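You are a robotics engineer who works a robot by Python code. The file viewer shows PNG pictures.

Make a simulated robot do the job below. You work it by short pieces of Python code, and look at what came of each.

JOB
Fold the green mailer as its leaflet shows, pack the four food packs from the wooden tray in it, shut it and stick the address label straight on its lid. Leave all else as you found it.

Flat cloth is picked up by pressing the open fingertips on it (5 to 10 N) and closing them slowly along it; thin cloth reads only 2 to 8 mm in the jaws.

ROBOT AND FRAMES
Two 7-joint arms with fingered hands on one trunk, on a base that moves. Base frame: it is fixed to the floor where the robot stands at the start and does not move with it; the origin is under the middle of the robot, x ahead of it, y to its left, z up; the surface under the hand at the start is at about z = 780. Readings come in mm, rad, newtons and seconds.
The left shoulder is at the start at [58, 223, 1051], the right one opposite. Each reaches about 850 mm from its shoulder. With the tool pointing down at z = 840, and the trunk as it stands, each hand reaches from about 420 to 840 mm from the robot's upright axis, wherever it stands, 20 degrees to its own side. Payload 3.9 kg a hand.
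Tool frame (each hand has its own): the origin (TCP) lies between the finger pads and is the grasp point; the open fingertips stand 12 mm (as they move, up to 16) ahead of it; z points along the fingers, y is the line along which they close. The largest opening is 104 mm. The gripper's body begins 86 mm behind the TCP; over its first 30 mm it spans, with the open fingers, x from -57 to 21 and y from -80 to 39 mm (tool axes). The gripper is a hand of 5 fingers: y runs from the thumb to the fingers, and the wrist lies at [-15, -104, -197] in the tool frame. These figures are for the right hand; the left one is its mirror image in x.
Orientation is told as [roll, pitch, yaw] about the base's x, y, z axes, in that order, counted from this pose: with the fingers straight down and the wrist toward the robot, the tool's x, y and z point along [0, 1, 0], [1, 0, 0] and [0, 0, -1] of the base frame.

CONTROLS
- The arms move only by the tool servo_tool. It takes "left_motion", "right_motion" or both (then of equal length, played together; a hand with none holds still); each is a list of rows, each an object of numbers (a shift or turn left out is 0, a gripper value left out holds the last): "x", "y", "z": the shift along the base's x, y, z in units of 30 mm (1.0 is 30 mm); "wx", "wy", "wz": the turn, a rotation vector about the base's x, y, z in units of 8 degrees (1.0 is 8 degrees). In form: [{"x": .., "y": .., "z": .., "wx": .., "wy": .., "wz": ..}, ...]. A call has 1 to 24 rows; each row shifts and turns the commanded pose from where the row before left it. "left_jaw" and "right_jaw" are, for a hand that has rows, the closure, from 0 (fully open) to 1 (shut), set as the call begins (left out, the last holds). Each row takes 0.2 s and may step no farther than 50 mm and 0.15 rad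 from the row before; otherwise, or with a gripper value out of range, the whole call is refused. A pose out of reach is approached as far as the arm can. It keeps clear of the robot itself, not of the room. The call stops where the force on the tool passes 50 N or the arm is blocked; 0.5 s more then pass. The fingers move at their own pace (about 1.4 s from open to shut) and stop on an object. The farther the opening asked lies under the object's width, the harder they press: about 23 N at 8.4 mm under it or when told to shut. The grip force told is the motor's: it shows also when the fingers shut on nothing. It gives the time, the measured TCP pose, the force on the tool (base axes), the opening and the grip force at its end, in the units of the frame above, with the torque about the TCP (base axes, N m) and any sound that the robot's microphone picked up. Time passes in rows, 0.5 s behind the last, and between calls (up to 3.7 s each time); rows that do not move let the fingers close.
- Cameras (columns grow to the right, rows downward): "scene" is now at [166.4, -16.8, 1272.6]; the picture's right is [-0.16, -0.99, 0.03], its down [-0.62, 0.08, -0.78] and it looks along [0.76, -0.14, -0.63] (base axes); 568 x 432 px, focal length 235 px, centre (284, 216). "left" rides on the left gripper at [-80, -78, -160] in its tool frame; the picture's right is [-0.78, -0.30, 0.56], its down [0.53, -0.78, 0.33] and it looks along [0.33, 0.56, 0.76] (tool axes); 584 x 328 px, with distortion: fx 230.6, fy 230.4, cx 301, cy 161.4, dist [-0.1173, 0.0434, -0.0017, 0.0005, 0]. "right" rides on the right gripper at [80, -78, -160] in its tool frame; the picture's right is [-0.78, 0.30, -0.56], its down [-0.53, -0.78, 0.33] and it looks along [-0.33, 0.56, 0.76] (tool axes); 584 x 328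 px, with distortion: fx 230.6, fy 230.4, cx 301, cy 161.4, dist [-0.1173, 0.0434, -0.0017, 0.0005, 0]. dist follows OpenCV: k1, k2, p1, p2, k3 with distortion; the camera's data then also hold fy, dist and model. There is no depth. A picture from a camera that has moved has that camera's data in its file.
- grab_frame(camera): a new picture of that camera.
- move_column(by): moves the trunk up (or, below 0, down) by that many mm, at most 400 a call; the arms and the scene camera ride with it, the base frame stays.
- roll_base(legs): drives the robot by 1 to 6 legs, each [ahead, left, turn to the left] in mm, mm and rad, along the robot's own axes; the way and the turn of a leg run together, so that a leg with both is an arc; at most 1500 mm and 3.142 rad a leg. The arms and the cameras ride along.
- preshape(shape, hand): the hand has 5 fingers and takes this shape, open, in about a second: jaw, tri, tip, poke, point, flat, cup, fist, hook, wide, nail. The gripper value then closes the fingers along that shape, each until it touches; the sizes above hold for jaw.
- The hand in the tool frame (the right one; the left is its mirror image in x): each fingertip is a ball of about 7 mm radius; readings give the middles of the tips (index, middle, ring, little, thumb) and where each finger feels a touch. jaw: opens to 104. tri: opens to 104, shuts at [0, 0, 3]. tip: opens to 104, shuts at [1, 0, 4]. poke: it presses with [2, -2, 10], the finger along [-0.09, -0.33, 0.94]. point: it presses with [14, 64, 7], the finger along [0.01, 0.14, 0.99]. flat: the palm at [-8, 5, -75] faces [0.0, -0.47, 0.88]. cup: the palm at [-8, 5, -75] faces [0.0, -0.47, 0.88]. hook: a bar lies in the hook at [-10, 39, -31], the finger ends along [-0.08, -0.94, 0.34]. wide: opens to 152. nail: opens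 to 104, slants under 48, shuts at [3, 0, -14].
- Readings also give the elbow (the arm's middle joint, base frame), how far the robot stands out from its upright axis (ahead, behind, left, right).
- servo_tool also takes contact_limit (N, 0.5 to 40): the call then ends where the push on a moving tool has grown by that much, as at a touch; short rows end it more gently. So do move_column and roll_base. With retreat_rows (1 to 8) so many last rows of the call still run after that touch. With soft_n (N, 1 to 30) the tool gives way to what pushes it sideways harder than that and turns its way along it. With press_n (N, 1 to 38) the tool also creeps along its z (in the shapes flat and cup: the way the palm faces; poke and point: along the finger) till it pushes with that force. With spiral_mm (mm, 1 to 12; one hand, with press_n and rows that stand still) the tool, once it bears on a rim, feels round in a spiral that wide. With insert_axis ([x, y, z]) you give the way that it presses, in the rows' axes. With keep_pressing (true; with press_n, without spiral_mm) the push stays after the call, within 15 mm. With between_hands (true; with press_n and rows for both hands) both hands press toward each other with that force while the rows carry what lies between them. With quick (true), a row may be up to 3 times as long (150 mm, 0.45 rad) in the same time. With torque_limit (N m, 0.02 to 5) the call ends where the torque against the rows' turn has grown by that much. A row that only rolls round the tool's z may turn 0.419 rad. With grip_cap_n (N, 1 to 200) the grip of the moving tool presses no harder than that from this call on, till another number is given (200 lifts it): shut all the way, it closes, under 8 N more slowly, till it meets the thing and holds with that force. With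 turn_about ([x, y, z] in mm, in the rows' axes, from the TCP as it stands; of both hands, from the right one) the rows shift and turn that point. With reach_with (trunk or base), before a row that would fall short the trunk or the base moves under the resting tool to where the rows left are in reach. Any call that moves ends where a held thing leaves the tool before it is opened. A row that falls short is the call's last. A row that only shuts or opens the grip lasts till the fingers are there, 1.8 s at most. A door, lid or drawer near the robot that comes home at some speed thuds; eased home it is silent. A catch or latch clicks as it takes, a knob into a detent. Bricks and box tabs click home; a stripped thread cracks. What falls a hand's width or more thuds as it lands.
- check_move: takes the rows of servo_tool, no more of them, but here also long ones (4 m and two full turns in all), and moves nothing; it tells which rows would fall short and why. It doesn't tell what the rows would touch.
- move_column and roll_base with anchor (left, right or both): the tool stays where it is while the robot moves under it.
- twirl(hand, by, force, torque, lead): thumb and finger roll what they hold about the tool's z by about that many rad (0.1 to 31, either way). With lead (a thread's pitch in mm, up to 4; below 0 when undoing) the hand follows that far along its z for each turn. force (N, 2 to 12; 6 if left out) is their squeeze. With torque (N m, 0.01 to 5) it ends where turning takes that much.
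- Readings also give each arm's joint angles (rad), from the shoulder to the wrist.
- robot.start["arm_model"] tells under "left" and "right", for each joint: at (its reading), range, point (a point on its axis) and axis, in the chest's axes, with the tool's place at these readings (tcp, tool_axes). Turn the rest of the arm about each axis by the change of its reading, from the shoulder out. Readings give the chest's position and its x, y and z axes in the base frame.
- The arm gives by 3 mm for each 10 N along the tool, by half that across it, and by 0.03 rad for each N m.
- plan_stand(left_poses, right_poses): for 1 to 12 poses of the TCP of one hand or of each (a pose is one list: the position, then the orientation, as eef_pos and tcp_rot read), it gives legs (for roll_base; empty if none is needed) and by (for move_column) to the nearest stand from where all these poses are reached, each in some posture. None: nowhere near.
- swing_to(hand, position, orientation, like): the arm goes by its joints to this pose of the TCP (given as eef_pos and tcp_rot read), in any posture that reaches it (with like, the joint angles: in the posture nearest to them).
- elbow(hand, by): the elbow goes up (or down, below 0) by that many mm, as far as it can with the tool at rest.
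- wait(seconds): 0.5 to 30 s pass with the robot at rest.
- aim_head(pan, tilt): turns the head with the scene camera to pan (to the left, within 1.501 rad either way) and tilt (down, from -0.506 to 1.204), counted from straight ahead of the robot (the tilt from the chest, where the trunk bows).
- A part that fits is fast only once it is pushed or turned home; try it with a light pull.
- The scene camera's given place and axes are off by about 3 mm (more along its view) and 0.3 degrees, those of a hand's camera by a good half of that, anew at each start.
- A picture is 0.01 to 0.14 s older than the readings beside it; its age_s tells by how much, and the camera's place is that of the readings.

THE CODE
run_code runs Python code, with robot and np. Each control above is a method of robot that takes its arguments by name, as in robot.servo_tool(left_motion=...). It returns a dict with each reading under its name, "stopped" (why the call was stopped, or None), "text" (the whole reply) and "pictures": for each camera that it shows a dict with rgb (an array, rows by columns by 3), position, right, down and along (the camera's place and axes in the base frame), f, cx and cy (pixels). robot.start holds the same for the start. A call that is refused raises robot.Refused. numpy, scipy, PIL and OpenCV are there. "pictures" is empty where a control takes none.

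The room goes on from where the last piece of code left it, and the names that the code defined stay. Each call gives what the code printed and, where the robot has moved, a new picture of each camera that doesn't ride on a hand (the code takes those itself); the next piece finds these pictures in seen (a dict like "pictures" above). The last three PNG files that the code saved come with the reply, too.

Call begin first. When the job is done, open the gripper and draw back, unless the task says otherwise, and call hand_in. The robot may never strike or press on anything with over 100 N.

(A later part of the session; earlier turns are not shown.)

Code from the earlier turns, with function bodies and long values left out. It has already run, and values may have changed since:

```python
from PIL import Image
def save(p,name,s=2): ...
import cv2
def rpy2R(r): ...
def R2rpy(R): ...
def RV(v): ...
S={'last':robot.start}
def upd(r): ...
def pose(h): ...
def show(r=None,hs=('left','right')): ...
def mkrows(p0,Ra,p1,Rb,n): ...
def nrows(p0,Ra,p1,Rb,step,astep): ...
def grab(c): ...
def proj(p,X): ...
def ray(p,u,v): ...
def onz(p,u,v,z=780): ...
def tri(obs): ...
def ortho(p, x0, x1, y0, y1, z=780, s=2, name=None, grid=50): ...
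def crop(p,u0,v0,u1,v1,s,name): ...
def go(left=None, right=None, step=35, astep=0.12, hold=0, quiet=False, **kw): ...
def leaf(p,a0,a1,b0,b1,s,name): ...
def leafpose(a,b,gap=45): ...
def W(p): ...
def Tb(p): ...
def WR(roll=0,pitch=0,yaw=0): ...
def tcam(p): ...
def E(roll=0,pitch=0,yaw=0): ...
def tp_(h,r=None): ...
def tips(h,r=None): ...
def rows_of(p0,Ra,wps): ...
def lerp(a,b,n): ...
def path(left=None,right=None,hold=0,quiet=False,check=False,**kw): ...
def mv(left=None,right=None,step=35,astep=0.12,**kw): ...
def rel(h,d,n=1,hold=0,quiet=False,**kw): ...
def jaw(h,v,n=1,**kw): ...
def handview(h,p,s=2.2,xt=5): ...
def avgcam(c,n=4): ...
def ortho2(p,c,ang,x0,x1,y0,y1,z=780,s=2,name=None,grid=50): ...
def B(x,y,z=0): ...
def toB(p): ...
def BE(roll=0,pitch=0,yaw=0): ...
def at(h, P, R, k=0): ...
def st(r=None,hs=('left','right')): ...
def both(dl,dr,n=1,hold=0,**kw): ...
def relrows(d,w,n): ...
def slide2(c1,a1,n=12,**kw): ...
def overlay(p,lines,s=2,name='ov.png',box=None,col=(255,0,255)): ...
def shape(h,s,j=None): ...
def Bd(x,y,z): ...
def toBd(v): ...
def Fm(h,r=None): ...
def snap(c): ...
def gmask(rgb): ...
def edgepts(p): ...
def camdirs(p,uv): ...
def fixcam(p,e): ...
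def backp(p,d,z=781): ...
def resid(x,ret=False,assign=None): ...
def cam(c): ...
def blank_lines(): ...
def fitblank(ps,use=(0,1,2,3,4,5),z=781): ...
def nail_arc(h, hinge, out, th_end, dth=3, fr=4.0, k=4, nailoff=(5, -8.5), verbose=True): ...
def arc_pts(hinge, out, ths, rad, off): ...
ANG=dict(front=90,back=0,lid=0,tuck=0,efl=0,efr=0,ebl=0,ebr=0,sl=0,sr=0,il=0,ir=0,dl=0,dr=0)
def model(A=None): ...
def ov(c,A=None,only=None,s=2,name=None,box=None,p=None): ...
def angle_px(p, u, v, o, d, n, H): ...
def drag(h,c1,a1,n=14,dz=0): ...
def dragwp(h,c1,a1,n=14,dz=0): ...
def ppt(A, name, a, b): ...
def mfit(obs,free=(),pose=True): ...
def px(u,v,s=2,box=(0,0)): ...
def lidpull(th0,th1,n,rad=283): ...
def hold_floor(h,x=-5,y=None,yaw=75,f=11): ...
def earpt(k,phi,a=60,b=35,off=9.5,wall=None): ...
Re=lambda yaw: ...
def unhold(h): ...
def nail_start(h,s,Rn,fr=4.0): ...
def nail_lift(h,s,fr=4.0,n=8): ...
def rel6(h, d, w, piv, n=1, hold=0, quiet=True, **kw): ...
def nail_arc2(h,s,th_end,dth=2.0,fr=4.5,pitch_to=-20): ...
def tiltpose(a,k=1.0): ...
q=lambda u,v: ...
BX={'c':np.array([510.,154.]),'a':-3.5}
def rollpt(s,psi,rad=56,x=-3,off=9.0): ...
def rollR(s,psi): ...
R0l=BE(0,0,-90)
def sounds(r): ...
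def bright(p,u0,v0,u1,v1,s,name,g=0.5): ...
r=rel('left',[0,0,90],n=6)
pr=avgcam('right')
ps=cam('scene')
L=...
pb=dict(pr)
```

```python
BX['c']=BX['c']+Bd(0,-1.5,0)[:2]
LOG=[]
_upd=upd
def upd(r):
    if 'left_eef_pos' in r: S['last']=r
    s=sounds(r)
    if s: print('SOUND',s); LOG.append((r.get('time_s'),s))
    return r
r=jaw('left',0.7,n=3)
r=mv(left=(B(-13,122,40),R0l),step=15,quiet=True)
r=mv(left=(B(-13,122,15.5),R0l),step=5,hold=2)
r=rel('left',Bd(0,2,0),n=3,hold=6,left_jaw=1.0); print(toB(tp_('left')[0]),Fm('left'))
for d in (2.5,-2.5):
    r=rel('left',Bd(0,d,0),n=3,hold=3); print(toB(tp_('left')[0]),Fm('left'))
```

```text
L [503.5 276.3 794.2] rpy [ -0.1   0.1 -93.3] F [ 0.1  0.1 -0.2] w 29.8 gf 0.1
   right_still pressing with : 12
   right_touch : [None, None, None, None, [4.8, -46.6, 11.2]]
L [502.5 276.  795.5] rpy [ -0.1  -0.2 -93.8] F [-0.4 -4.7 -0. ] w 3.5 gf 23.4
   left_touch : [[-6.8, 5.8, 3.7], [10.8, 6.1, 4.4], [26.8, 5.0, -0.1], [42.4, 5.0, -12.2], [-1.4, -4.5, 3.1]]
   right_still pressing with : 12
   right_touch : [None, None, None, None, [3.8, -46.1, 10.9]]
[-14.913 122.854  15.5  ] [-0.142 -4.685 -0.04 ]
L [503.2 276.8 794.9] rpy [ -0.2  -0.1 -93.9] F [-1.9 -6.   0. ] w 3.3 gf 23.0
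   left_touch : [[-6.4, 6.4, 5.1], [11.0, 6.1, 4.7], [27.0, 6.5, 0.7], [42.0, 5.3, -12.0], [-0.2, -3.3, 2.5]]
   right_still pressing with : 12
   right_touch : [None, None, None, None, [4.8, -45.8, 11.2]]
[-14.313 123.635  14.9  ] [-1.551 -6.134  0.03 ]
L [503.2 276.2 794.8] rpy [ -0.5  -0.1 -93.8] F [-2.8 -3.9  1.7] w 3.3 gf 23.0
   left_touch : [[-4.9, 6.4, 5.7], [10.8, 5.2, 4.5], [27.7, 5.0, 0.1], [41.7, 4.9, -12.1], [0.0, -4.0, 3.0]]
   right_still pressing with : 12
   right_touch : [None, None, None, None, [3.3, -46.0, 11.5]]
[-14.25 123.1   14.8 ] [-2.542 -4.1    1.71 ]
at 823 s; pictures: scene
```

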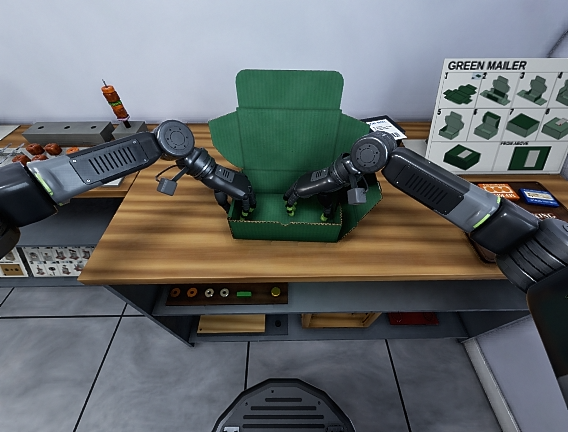

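```python
r=rel('left',Bd(0,-2,0),n=2,quiet=True)
r=jaw('left',0.65,n=5)
r=rel('left',[0,0,95],n=6,quiet=True)
r=jaw('left',1.0,n=6,grip_cap_n=10); print(r['left_fingertips'])
r=mv(left=(B(-10,119,100),R0l),hold=2,quiet=True)
r=rel('left',[0,0,-12],n=6,contact_limit=2); print(toB(tp_('left')[0]))
for i in range(6):
    r=rel('left',[0,0,-1.2],hold=3,quiet=True); print(toB(tp_('left')[0]),Fm('left'),r.get('left_touch'))
    if Fm('left')[2]>14: break
pr=avgcam('right'); bright(pr,230,0,430,150,6,'c.png')
```

```text
[[-5.5, 3.8, 3.8], [10.8, 1.7, 2.9], [27.6, 4.1, 0.9], [42.5, 5.8, -12.0], [-0.1, -3.8, 2.0]]
STOPPED: stopped in row 6 (left hand): the force on the tool changed by as much as was asked; the commanded pose now li
L [506.1 272.7 872.2] rpy [ -0.1  -0.1 -93.6] F [ 0.4 -0.6  1.4] w 0.0 gf 7.0
   right_still pressing with : 12
   right_touch : [None, None, None, None, [4.3, -46.2, 10.8]]
[-11.184 119.759  92.2  ]
[-10.365 118.041  91.6  ] [-0.863 -0.275  1.16 ] None
[-10.141 118.049  91.3  ] [-1.666 -1.417  3.27 ] [None, [11.6, -1.6, 8.4], None, None, None]
[-10.365 118.041  91.2  ] [-0.237 -0.675  5.62 ] [None, [12.6, -1.2, 8.2], None, None, None]
[-10.141 118.049  91.1  ] [-1.699 -0.832  6.97 ] [None, [13.3, -1.1, 9.0], None, None, None]
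[-10.596 118.257  90.8  ] [-0.655 -0.47   8.86 ] [None, [12.8, -0.9, 9.4], None, None, None]
[-10.325 118.177  90.7  ] [-2.281 -0.305 10.69 ] [None, [14.1, -0.5, 9.4], None, None, None]
at 839 s; pictures: scene, c.png
```

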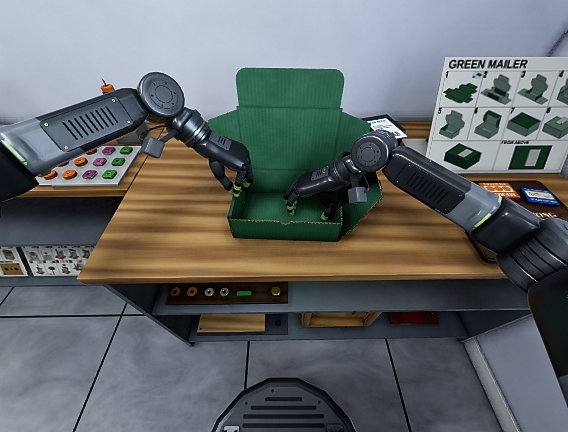

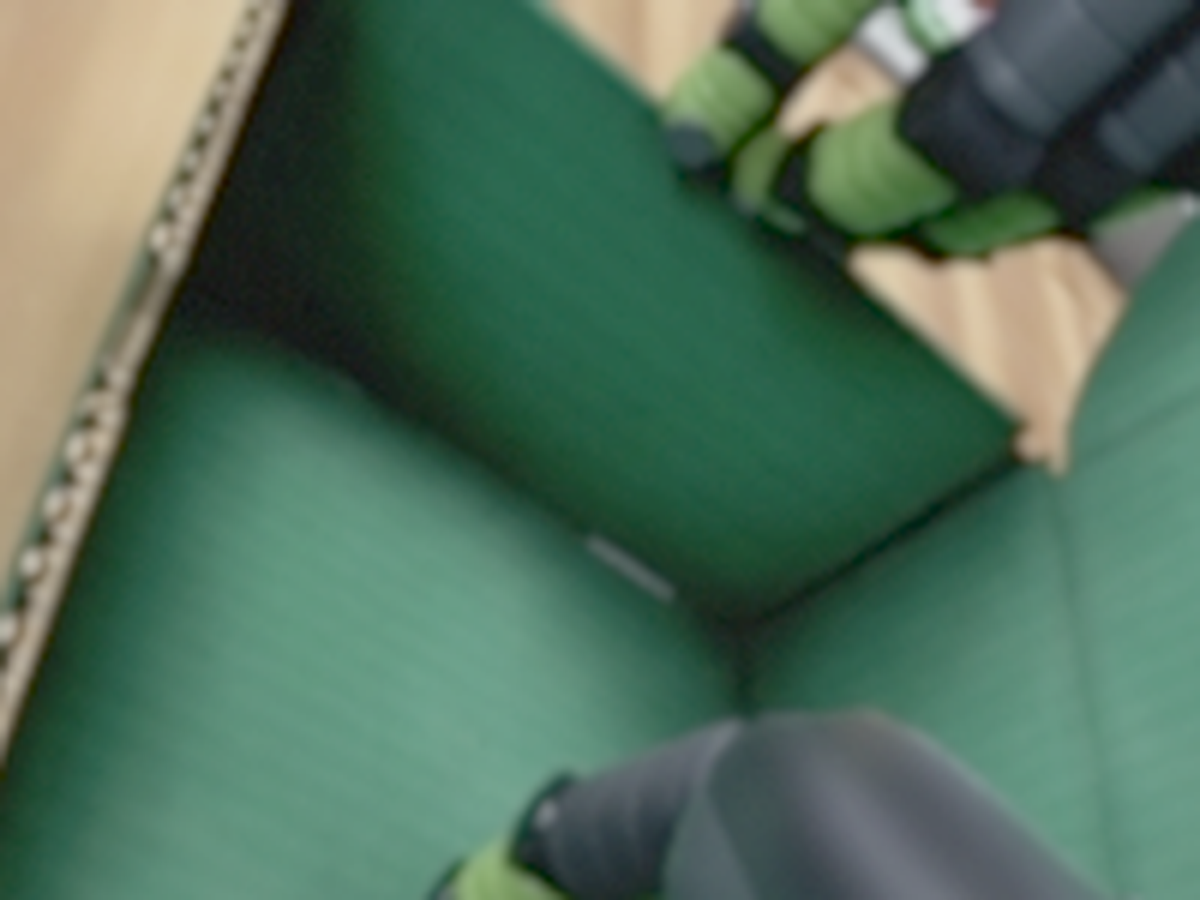

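```python
ANG.update(sl=90,il=180,efl=90,ebl=90,front=87,back=86)
r=rel('left',[0,0,60],n=4,quiet=True)
r=mv(left=(B(-30,170,170),BE(0,0,-78)),quiet=True)
r=rel('right',[0,0,165],n=8,quiet=True)
r=mv(right=(B(-30,-200,200),BE(0,-10,85)),quiet=True)
r=mv(right=(B(-15,-320,150),BE(0,-15,90)),quiet=True)
shape('right','jaw',0.5); shape('left','jaw',0.35)
pl=cam('left'); pr=cam('right'); ps=cam('scene')
ov('scene',s=4,box=(140,60,450,280),p=ps); ov('left',p=pl); bright(ps,200,150,360,250,7,'c2.png',0.6)
```

```text
at 854 s; pictures: scene, scene.png, left.png, c2.png
```

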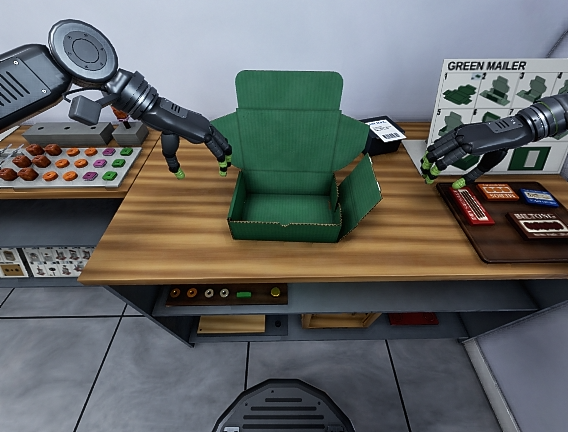

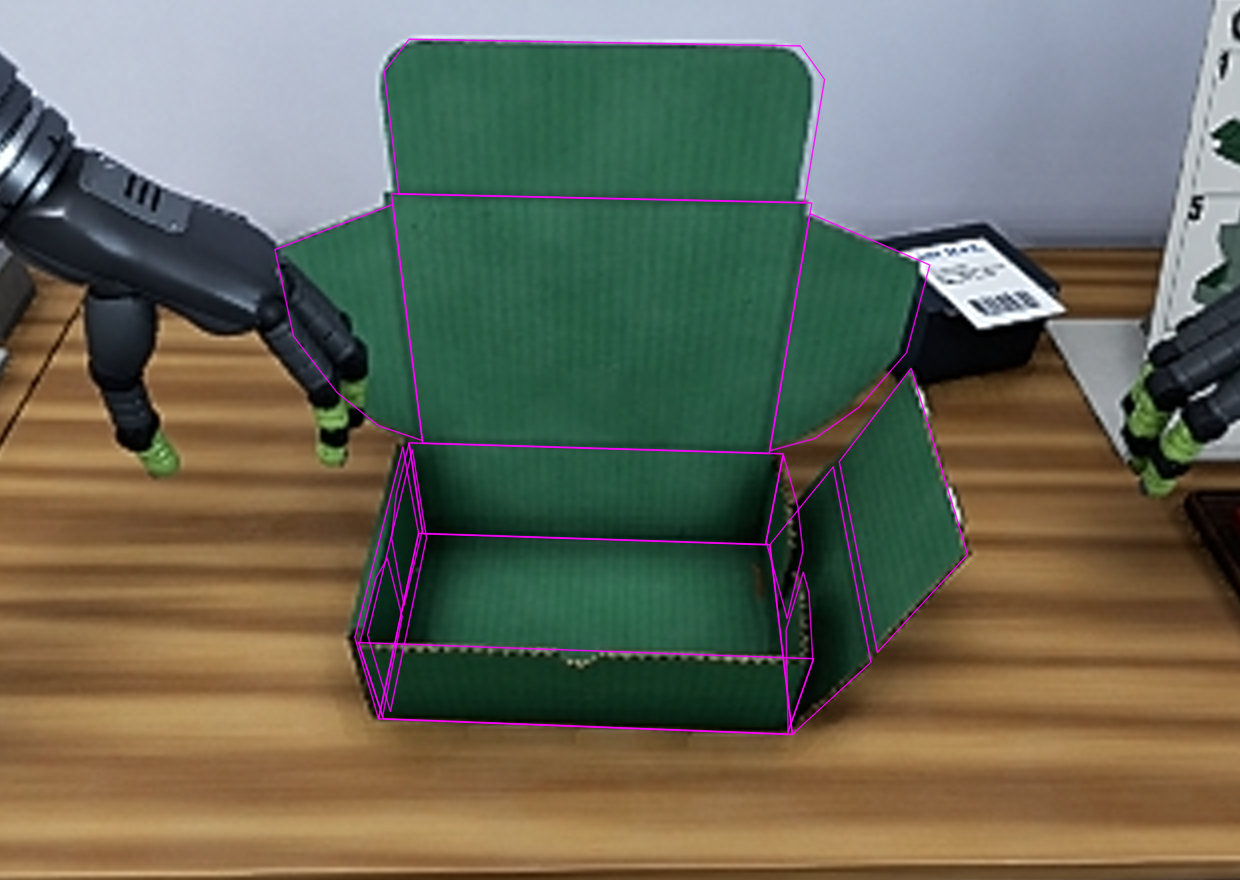

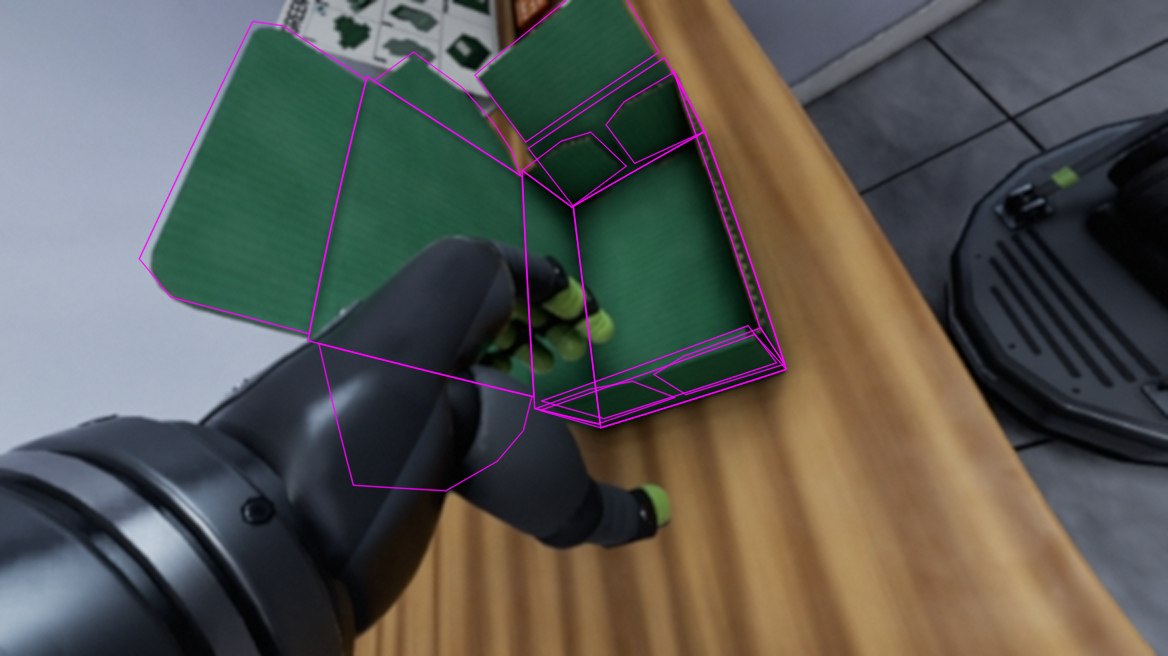

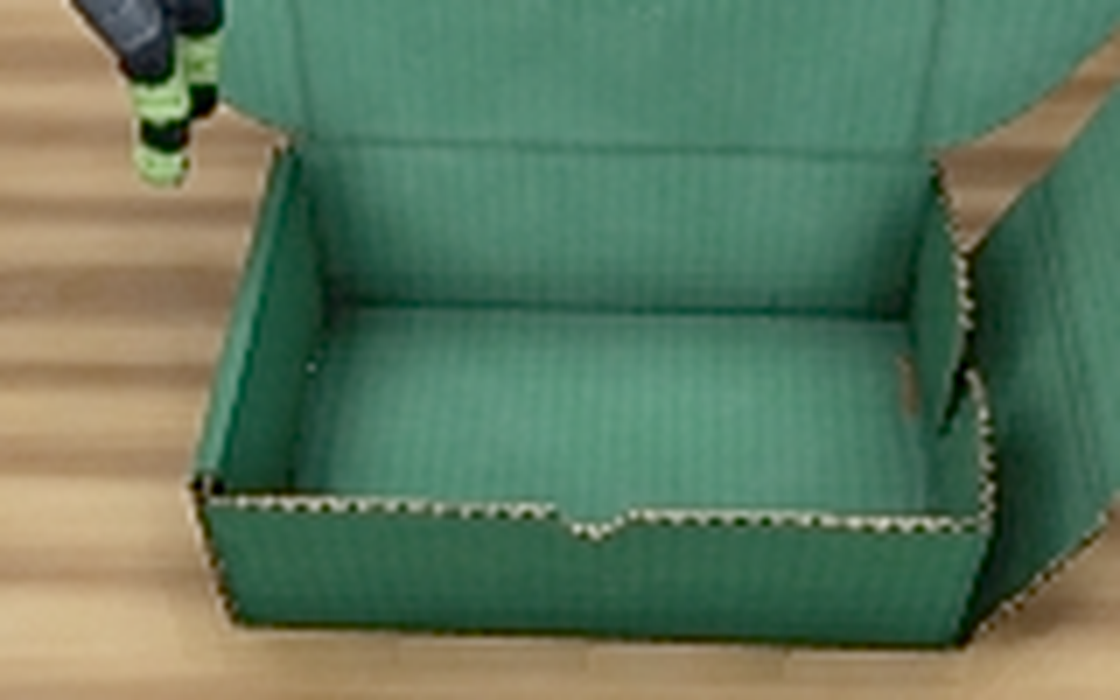

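```python
BX={'c':np.array([509.5,154.]),'a':-3.2}
Rh=BE(0,-1,-78)
r=mv(left=(B(-5,55,120),Rh),quiet=True)
r=mv(left=(B(-5,55,20),Rh),step=16,hold=1,quiet=True)
r=rel('left',[0,0,-10],n=5,contact_limit=3,quiet=True)
r=rel('left',[0,0,0],n=8,press_n=12,keep_pressing=True)
r=mv(right=at('right',B(-3,-215,122),rollR(-1,0),1),quiet=True)
r=mv(right=at('right',B(*rollpt(-1,0)),rollR(-1,0),1),step=10,hold=1,quiet=True)
for seg in (np.arange(6,49,6.),np.arange(54,85,6.)):
    r=path(right=[at('right',B(*rollpt(-1,a)),rollR(-1,a),1) for a in seg],hold=3,quiet=True); print(toB(tips('right')[1]),Fm('right'),Fm('left'))
ov('left',dict(sr=90,ir=85),name='l1.png')
R0r=BE(0,0,90)
wp=[(-3,-68,93),(-3,-70,88),(-3,-71,82),(-3,-71,76),(-3,-71,69),(-3,-71,62),(-3,-71,55),(-3,-72,49)]
r=path(right=[at('right',B(*w),R0r,1) for w in wp],hold=3); print([toB(t) for t in tips('right')],Fm('right'),Fm('left'))
ov('scene',dict(sr=90,ir=135),s=4,box=(140,60,450,280)); ov('left',dict(sr=90,ir=135));
```

```text
STOPPED: stopped in row 5 (left hand): the force on the tool changed by as much as was asked; the commanded pose now li
L [507.3 209.6 794.9] rpy [ -0.1  -1.  -81.2] F [ 0.  -0.1  0.4] w 67.7 gf 0.1
   left_touch : [None, None, None, None, [-3.8, -47.6, 11.1]]
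L [507.9 209.2 795.3] rpy [  0.   -0.6 -81.1] F [-0.7 -0.5 10.4] w 68.8 gf 0.1
   left_still pressing with : 12
   left_touch : [None, [6.6, 40.9, 12.1], None, None, [-4.4, -47.1, 10.6]]
[ -4.149 -84.858 125.999] [-0.185 -2.153  0.82 ] [-0.164  0.559 12.13 ]
[ -2.851 -64.32   98.142] [-0.134 -0.469  1.73 ] [-0.815  0.822 11.55 ]
R [489.9  50.2 831.1] rpy [-0.1  0.1 86.5] F [0.1 0.8 2.4] w 52.4 gf 0.0
   left_still pressing with : 12
   left_touch : [None, None, None, None, [-3.7, -47.2, 11.5]]
   right_touch : [None, [-13.5, 31.5, 10.8], None, None, None]
[array([-19.453, -72.078,  47.756]), array([ -2.948, -71.555,  46.888]), array([ 13.944, -71.529,  51.022]), array([ 29.33 , -69.087,  63.45 ]), array([ -13.26 , -138.507,   48.235])] [0.049 0.775 2.44 ] [-0.726  0.212 11.79 ]
at 871 s; pictures: scene, l1.png, scene.png, left.png
```

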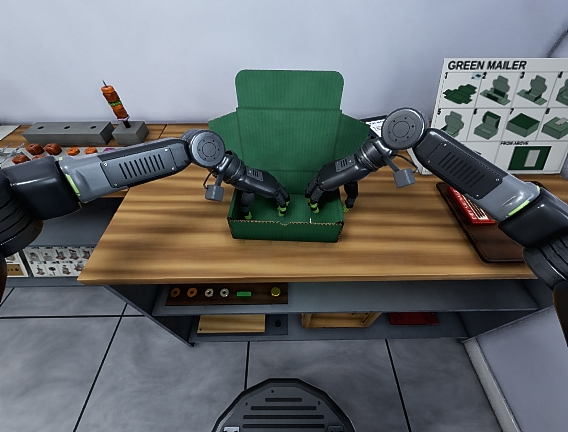

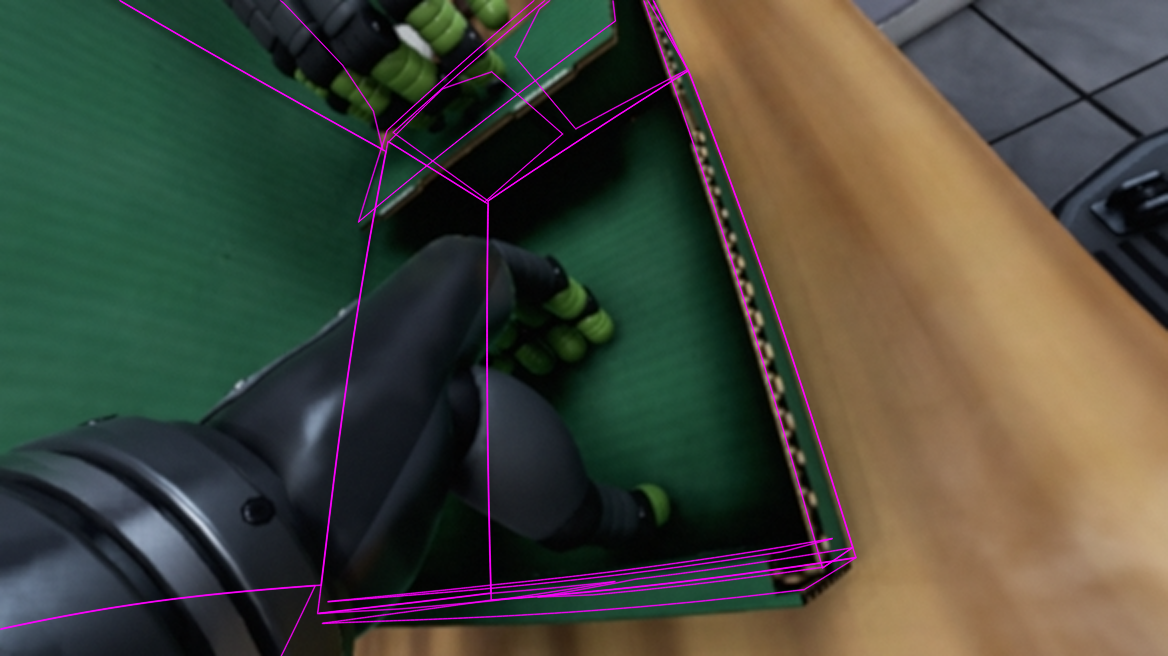

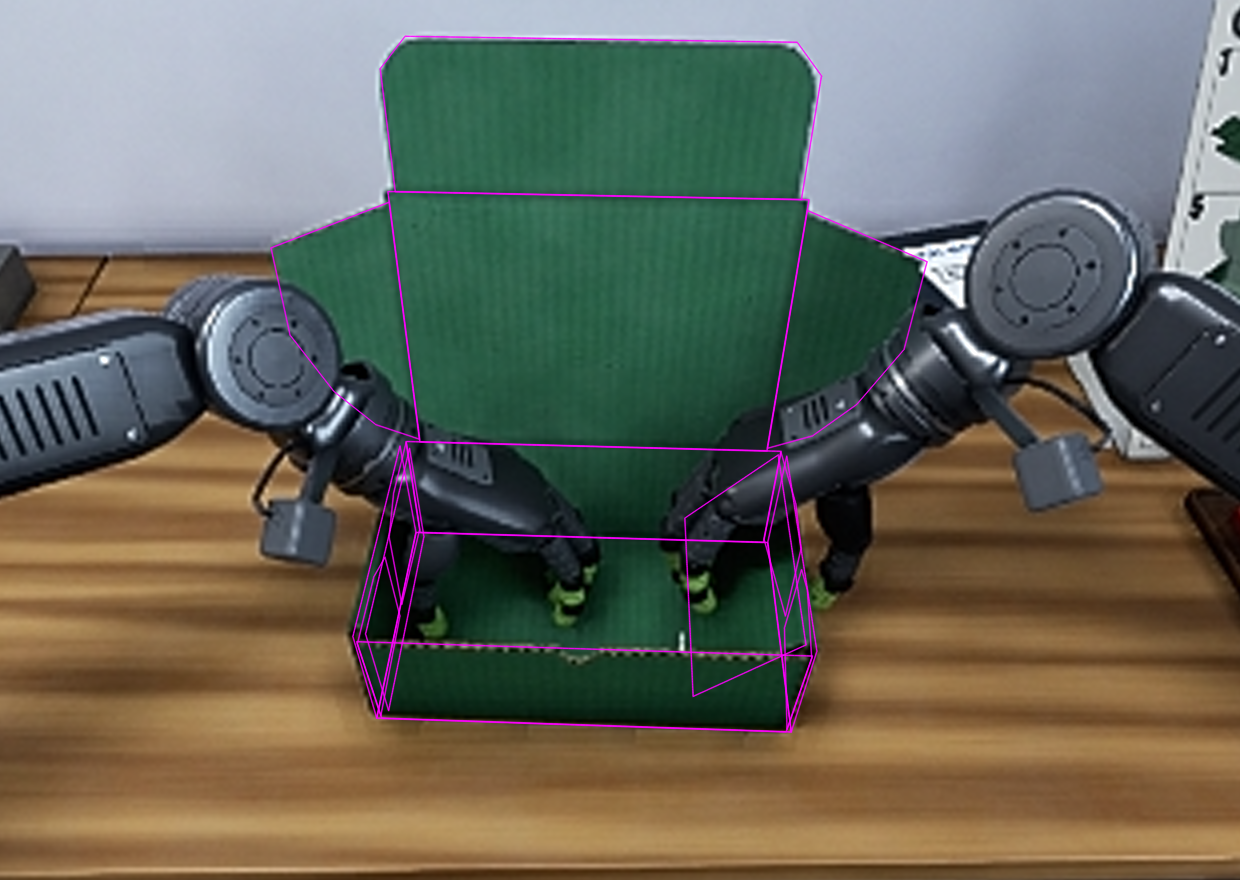

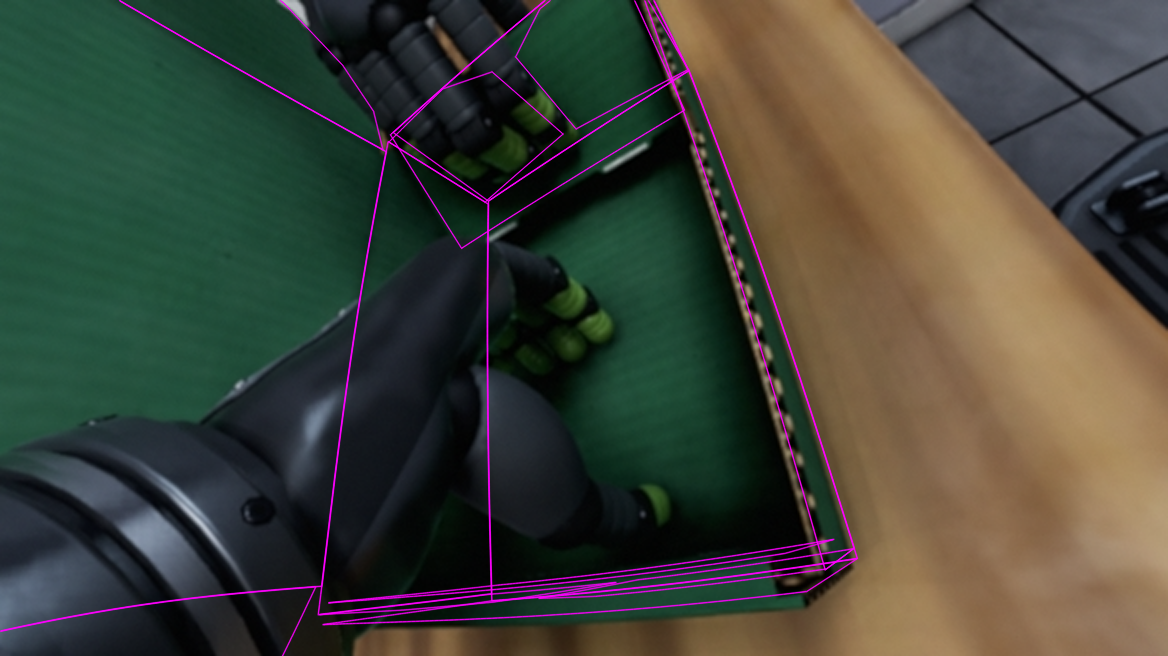

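```python
IM=[]
def tabpic():
    p=avgcam('left',3); a=(255*(p['rgb'][30:130,215:355]/255.)**0.45).astype(np.uint8); IM.append(cv2.resize(a,None,fx=4.5,fy=4.5,interpolation=cv2.INTER_CUBIC)); return p
for j,y,z in [(0.6,108,44),(0.68,113,36),(0.74,116,27),(0.8,119,19)]:
    r=mv(right=(B(-13,-y,z),R0r),step=3,hold=3,right_jaw=j,grip_cap_n=200,quiet=True); print(toB(tips('right')[1]),toB(tips('right')[4]),Fm('right'),r['right_finger_force'])
    if j>0.7: tabpic()
r=rel('right',Bd(0,-2.5,0),n=3,hold=6,right_jaw=1.0); print(toB(tp_('right')[0]),Fm('right')); tabpic()
r=jaw('right',0.7,n=5); st(r,('right',)); tabpic()
Image.fromarray(np.vstack([np.hstack(IM[:2]),np.hstack(IM[2:4])])).save('c.png')
```

```text
[ -0.021 -81.172  40.617] [ -11.465 -134.116   42.176] [-0.682  1.631  1.3  ] 0.9
STOPPED: stopped in row 2 (right hand): the held thing left the tool; the commanded pose is now the measured one
R [491.9  46.1 824.4] rpy [ 0.   0.2 86.5] F [-1.2  0.1  1.2] w 38.1 gf 7.2
   left_still pressing with : 12
   left_touch : [None, None, None, None, [-3.5, -46.3, 11.6]]
   right_touch : [[6.0, 21.0, 7.4], [-10.4, 21.2, 6.5], None, None, [-0.3, -16.4, 1.9]]
[ -0.723 -81.666  41.319] [ -11.653 -131.413   42.468] [-1.165  0.056  1.2  ] 7.2
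STOPPED: stopped in row 10 (right hand): the held thing left the tool; the commanded pose is now the measured one
R [489.5  40.4 809. ] rpy [-0.2 -0.2 87.1] F [0.3 1.8 3.4] w 27.5 gf 0.1
   left_still pressing with : 12
   left_touch : [None, [8.4, 41.4, 12.2], None, None, [-4.0, -46.7, 10.8]]
   right_touch : [[5.5, 16.0, 5.9], [-10.6, 16.1, 6.4], None, None, None]
[ -2.647 -92.636  25.81 ] [ -13.563 -134.584   25.54 ] [0.181 1.799 3.36 ] 0.1
[ -2.495 -93.462  24.187] [ -13.447 -128.467   25.361] [-1.297  7.497 14.29 ] 15.8
R [488.8  39.2 806.4] rpy [-0.3 -0.9 87.1] F [-1.7  7.  13.1] w 23.3 gf 22.9
   left_still pressing with : 12
   left_touch : [None, None, None, None, [-4.6, -47.0, 11.2]]
   right_touch : [[7.3, 14.1, 3.4], [-10.6, 13.5, 4.1], [-26.4, 13.8, 1.0], None, [0.3, -8.1, 0.7]]
[ -14.209 -115.808   26.4  ] [-2.072  6.911 13.09 ]
R [489.6  39.4 806.2] rpy [-0.3 -1.1 87.3] F [-0.3 -0.2  0.1] w 31.4 gf 0.0
   left_still pressing with : 12
   left_touch : [None, None, None, None, [-4.0, -47.4, 11.5]]
at 883 s; pictures: scene, c.png
```

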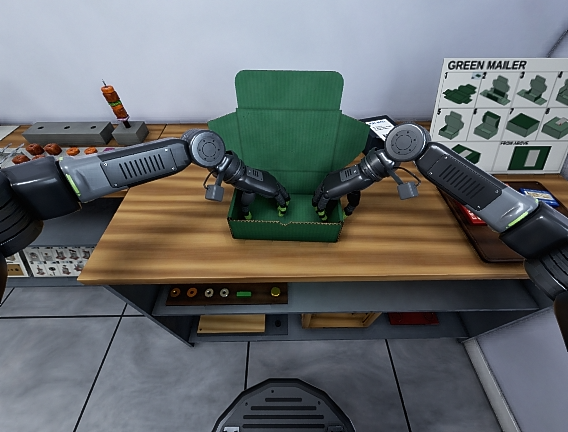

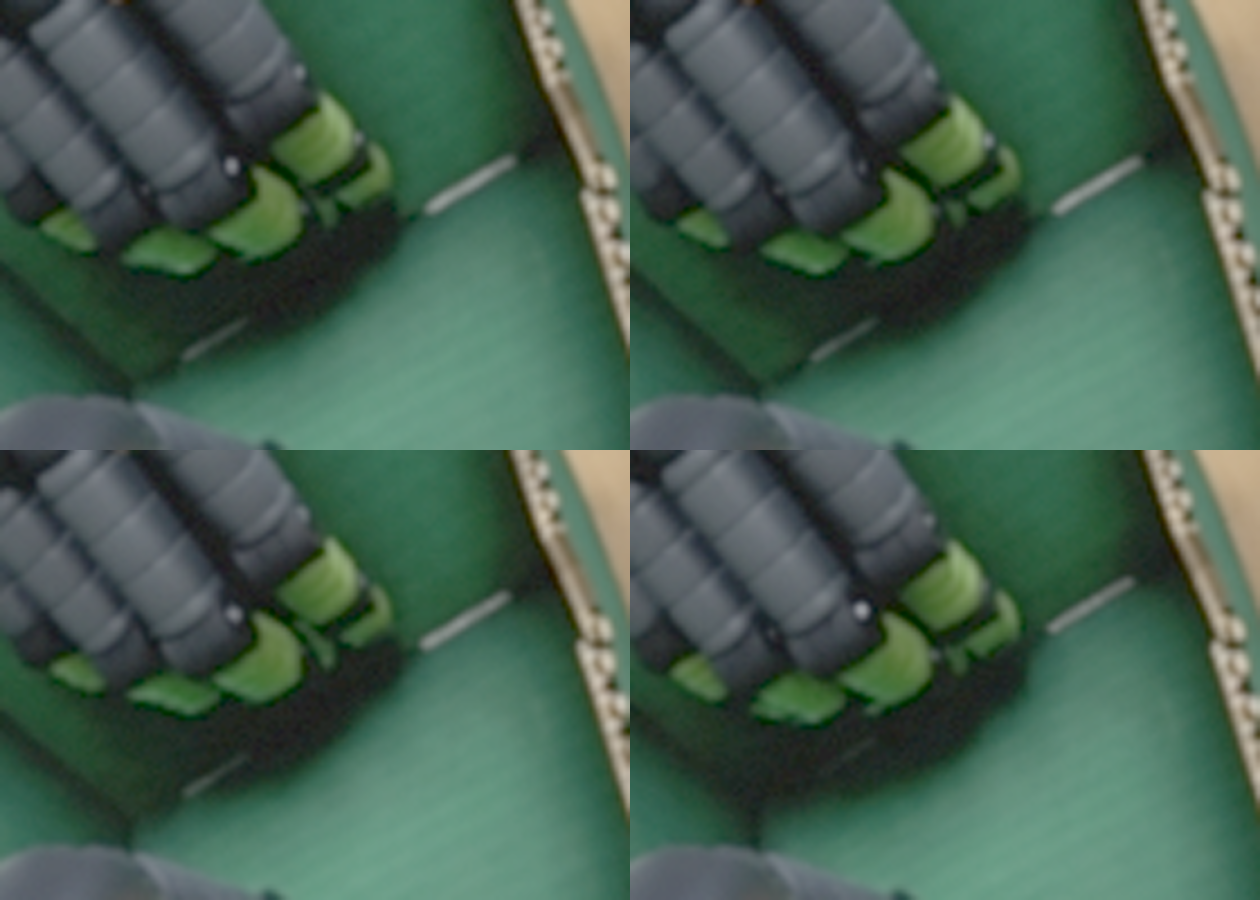

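```python
IM=[]
r=jaw('right',0.6,n=4)
r=mv(right=(B(-13,-113,16),R0r),step=3,hold=2); tabpic()
r=rel('right',Bd(0,-4,1.5),n=4,hold=4,right_jaw=1.0); print(toB(tp_('right')[0]),Fm('right')); tabpic()
for i in range(4):
    if r['right_width']<8: break
    r=rel('right',Bd(0,-1.5,0.7),n=1,hold=4); print(toB(tp_('right')[0]),Fm('right'))
tabpic()
IM.append(IM[-1]*0)
Image.fromarray(np.vstack([np.hstack(IM[:2]),np.hstack(IM[2:4])])).save('c.png')
```

```text
R [490.1  37.7 794.8] rpy [-0.   0.4 86.1] F [-0.5 -1.4 10.7] w 41.0 gf 0.1
   left_still pressing with : 12
   left_touch : [None, [6.3, 40.5, 11.7], None, None, [-3.1, -45.9, 10.5]]
   right_touch : [[10.5, 27.4, 12.5], [-6.8, 26.1, 12.0], None, None, None]
R [490.9  33.2 793.9] rpy [-0.1  0.6 86.2] F [0.4 4.8 8.1] w 15.4 gf 22.8
   left_still pressing with : 12
   left_touch : [None, [8.0, 40.8, 12.5], None, None, [-2.1, -49.5, 11.4]]
   right_touch : [[7.9, 10.2, 5.8], [-10.2, 8.9, 2.0], [-27.0, 9.2, -1.0], [-42.2, 8.8, -12.0], [0.6, -0.2, 0.4]]
[ -11.848 -121.691   13.9  ] [0.132 4.791 8.13 ]
R [490.4  33.2 794.1] rpy [ 0.1  0.8 86.4] F [0.3 2.5 4.3] w 14.0 gf 23.4
   left_still pressing with : 12
   left_touch : [None, [7.2, 40.9, 12.9], None, None, [-4.3, -48.8, 10.1]]
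   right_touch : [[6.4, 11.3, 6.6], [-9.9, 8.5, 1.5], [-28.1, 7.8, -0.4], [-42.4, 9.9, -11.9], [0.8, 0.3, 0.8]]
[ -12.295 -121.703   14.1  ] [0.18  2.479 4.27 ]
R [489.9  33.1 794.3] rpy [ 0.1  0.9 86.4] F [0.8 4.4 4.1] w 12.7 gf 23.4
   left_still pressing with : 12
   left_touch : [None, None, None, None, [-4.3, -46.0, 10.8]]
   right_touch : [[7.0, 10.6, 5.6], [-10.9, 8.9, 2.2], [-27.2, 8.6, -1.1], [-42.9, 8.9, -14.0], [0.0, 0.1, 1.1]]
[ -12.783 -121.852   14.3  ] [0.581 4.419 4.14 ]
R [489.7  30.6 794.2] rpy [ 0.2  0.9 86.4] F [-0.   5.5  2.9] w 12.7 gf 23.0
   left_still pressing with : 12
   left_touch : [None, None, None, None, [-4.6, -46.0, 10.8]]
   right_touch : [[7.4, 9.7, 5.5], [-11.3, 9.3, 1.7], [-26.9, 8.8, -0.6], [-43.5, 9.1, -13.3], [-0.2, 0.4, 1.3]]
[ -12.849 -124.269   14.2  ] [-0.336  5.493  2.87 ]
R [488.9  30.4 794.6] rpy [ 0.2  0.9 86.4] F [-1.   5.5  2.5] w 12.8 gf 23.2
   left_still pressing with : 12
   left_touch : [None, None, None, None, [-2.0, -44.9, 10.6]]
   right_touch : [[6.6, 10.7, 6.2], [-10.5, 8.8, 1.9], [-26.5, 8.8, -1.0], [-42.9, 8.4, -12.7], [0.1, -0.1, 1.0]]
[ -13.689 -124.606   14.6  ] [-1.286  5.404  2.46 ]
at 894 s; pictures: scene, c.png
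```

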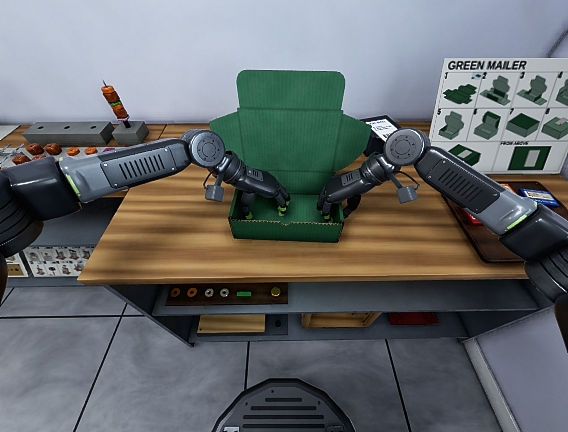

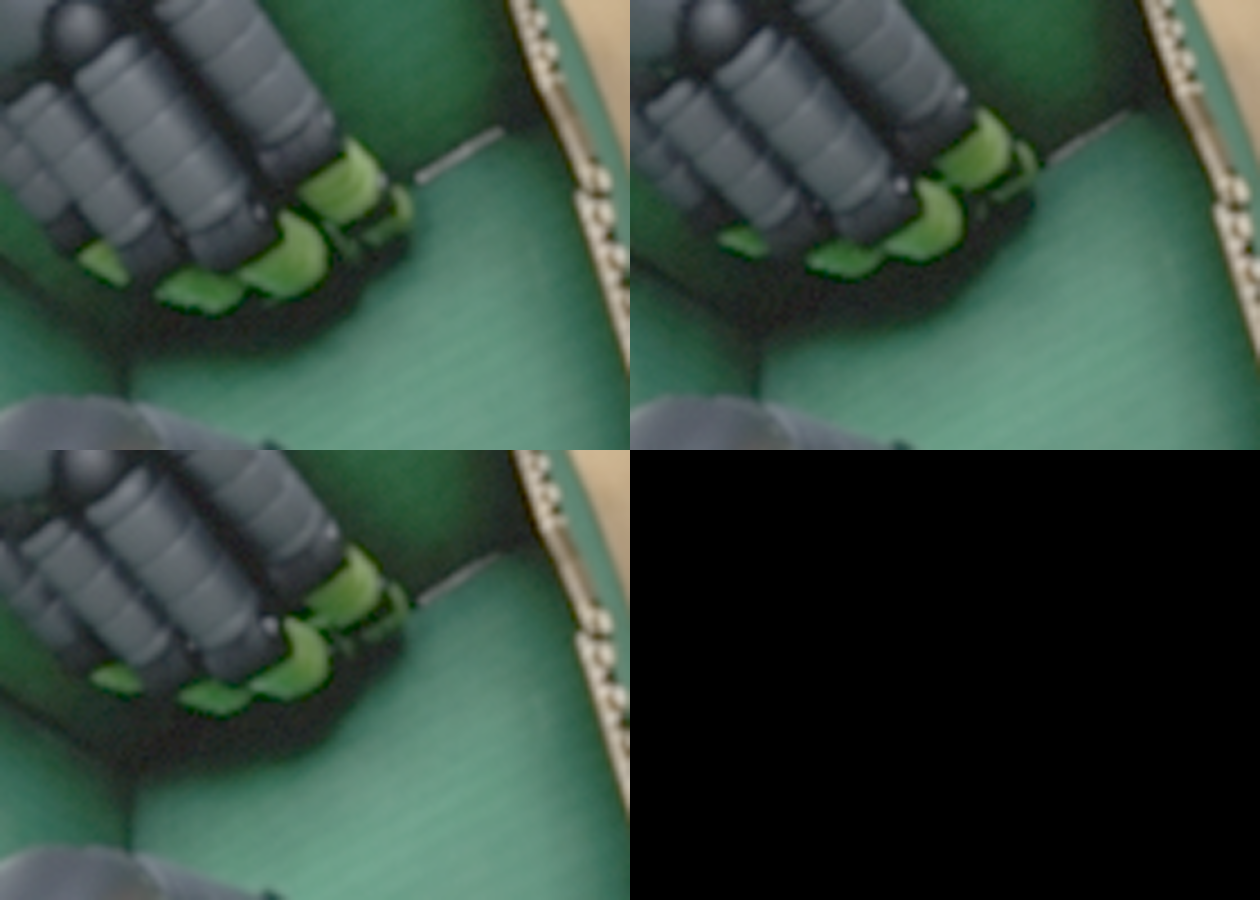

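```python
r=rel('right',Bd(0,3,1),n=2,hold=2)
IM=[]; tabpic()
r=jaw('right',0.65,n=5); st(r,('right',)); tabpic()
r=rel('right',[0,0,100],n=6,quiet=True)
pl=tabpic(); IM.append(IM[-1]*0)
Image.fromarray(np.vstack([np.hstack(IM[:2]),np.hstack(IM[2:4])])).save('c.png')
pb=dict(pl); pb['rgb']=(255*(pl['rgb']/255.)**0.45).astype(np.uint8)
def slots(s): return [[B(x0,s*114.3,2.5),B(x1,s*114.3,2.5),B(x1,s*118.7,2.5),B(x0,s*118.7,2.5),B(x0,s*114.3,2.5)] for x0,x1 in ((26,58),(-58,-26))]
overlay(pb,slots(-1),8,'c2.png',box=(215,30,355,130));
```

```text
R [489.8  30.1 796.5] rpy [ 0.3  0.8 86.6] F [0.5 2.6 1.9] w 9.6 gf 23.0
   left_still pressing with : 12
   left_touch : [None, None, None, None, [-2.6, -46.0, 11.1]]
   right_touch : [[7.8, 9.3, 6.3], [-11.3, 8.4, 1.9], [-26.6, 8.6, -2.3], [-43.0, 8.3, -12.4], [0.1, -1.7, 1.9]]
SOUND ['heard: click, click']
R [489.   29.1 795.4] rpy [ 0.2  0.8 86.4] F [0.3 0.8 2.8] w 36.8 gf 0.1
   left_still pressing with : 12
   left_touch : [None, None, None, None, [-2.5, -45.6, 11.0]]
   right_touch : [[10.1, 25.6, 11.9], None, None, None, None]
   heard : click, click
at 899 s; pictures: scene, c.png, c2.png
```

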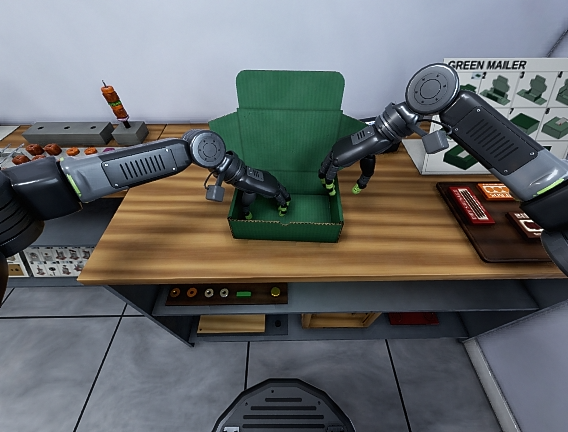

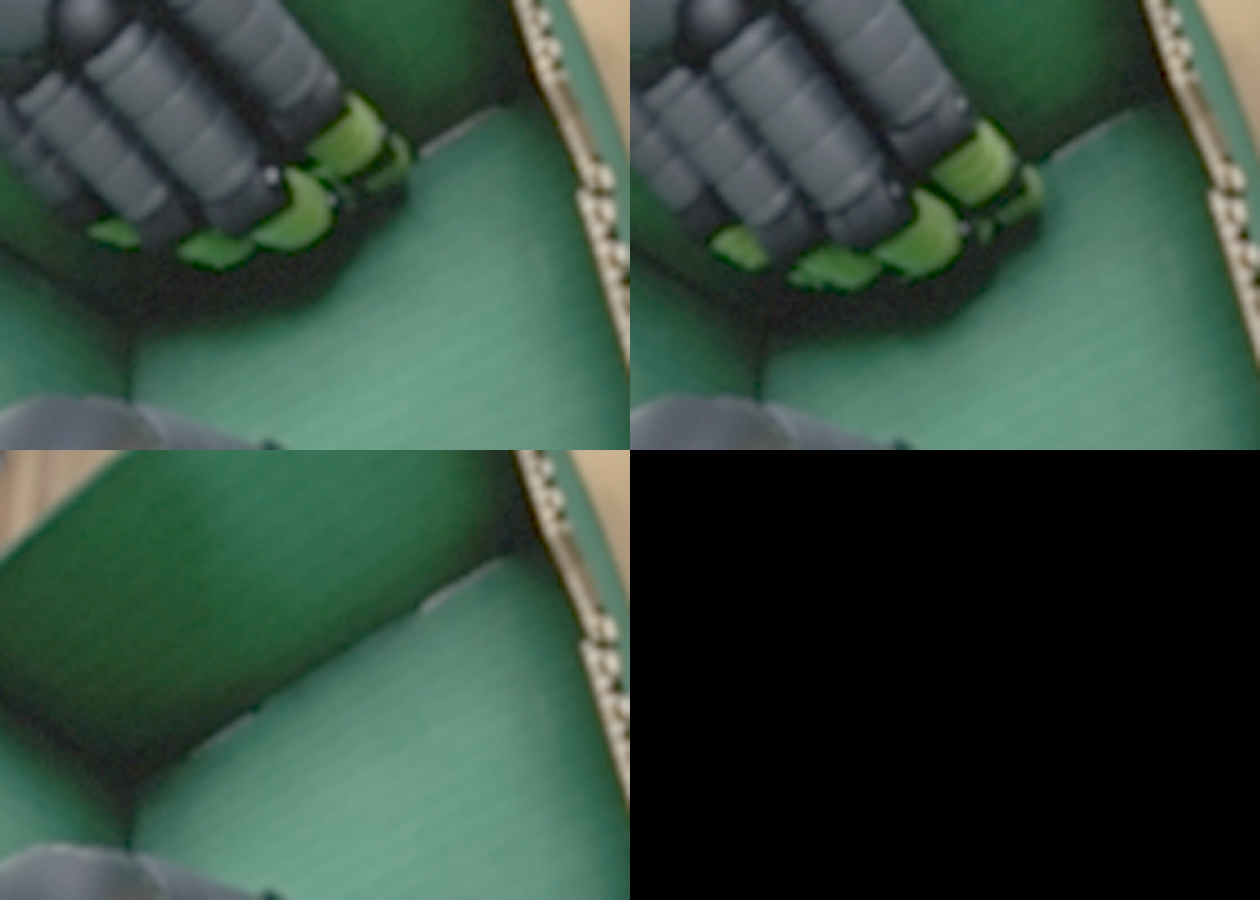

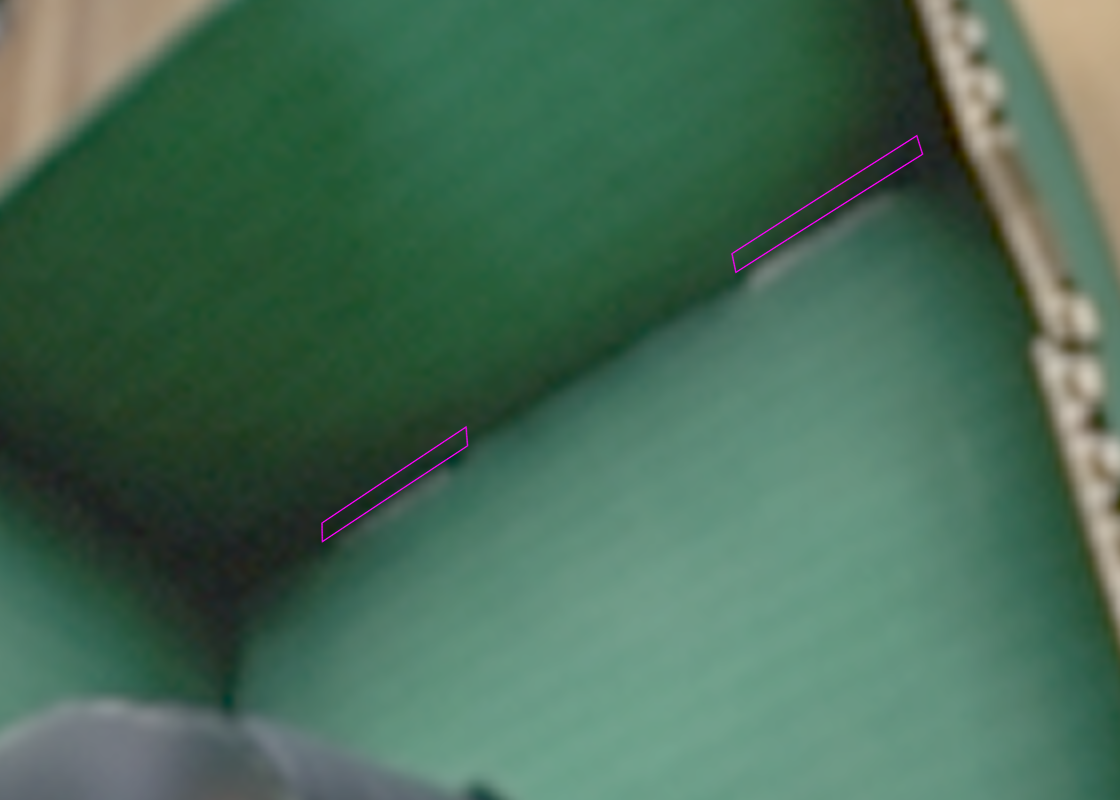

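```python
_grab=grab
def grab(c):
    r=robot.grab_frame(camera=c); s=sounds(r)
    if s: print('SOUND(frame)',s)
    return r['pictures'][c]
ANG.update(sr=90,ir=180,efr=90,ebr=90)
BX['c']=BX['c']+Bd(0,2,0)[:2]
r=rel('left',[0,0,100],n=6,quiet=True)
r=mv(left=(B(-13,121,115),R0l),right=(B(-15,-50,110),BE(0,-10,85)),quiet=True)
r=jaw('left',0.68,n=4)
r=mv(right=(B(-15,-45,40),BE(0,-5,85)),step=15,quiet=True)
IM=[]
def tabpicL():
    p=avgcam('right',3); c=proj(p,B(0,115,3))[0].astype(int); u0=max(0,c[0]-70); v0=max(0,c[1]-50)
    a=(255*(p['rgb'][v0:v0+100,u0:u0+140]/255.)**0.45).astype(np.uint8); IM.append(cv2.resize(a,None,fx=4.5,fy=4.5,interpolation=cv2.INTER_CUBIC)); return p
tabpicL()
r=mv(left=(B(-13,121,45),R0l),step=15,quiet=True)
r=mv(left=(B(-13,121,21),R0l),step=6,hold=2)
r=jaw('left',1.0,n=7,grip_cap_n=200); st(r,('left',)); tabpicL()
for i in range(4):
    r=rel('left',[0,0,-1],hold=3,quiet=True); print(toB(tp_('left')[0]),Fm('left'),r['left_width'])
    if Fm('left')[2]>7: break
tabpicL()
r=jaw('left',0.68,n=5); st(r,('left',))
r=rel('left',[0,0,100],n=6,quiet=True); tabpicL()
Image.fromarray(np.vstack([np.hstack(IM[:2]),np.hstack(IM[2:4])])).save('c.png')
```

```text
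L [504.3 277.7 799.7] rpy [  0.3  -0.2 -93.5] F [-0.2 -0.6 -0.4] w 34.3 gf 0.0
SOUND ['heard: click, click']
L [504.3 277.7 799.6] rpy [  0.2  -0.2 -93.5] F [-0.2 -0.1 -0.2] w 3.1 gf 23.2
   left_touch : [[-4.3, 3.0, 4.9], [8.8, 0.9, 3.6], [25.9, -2.0, -0.1], None, [0.3, -6.7, 1.7]]
   heard : click, click
[-11.641 121.399  19.7  ] [0.066 0.807 2.28 ] 2.9
[-11.77  121.216  19.6  ] [1.802 0.342 4.31 ] 2.9
[-11.54  120.999  19.4  ] [0.574 0.432 5.59 ] 2.9
[-14.549 119.839  19.3  ] [ 1.017 -0.817  6.07 ] 3.6
L [501.6 276.5 799.4] rpy [  0.3  -0.2 -93.5] F [ 0.2 -0.2  0.3] w 33.7 gf 0.0
at 921 s; pictures: scene, c.png
```

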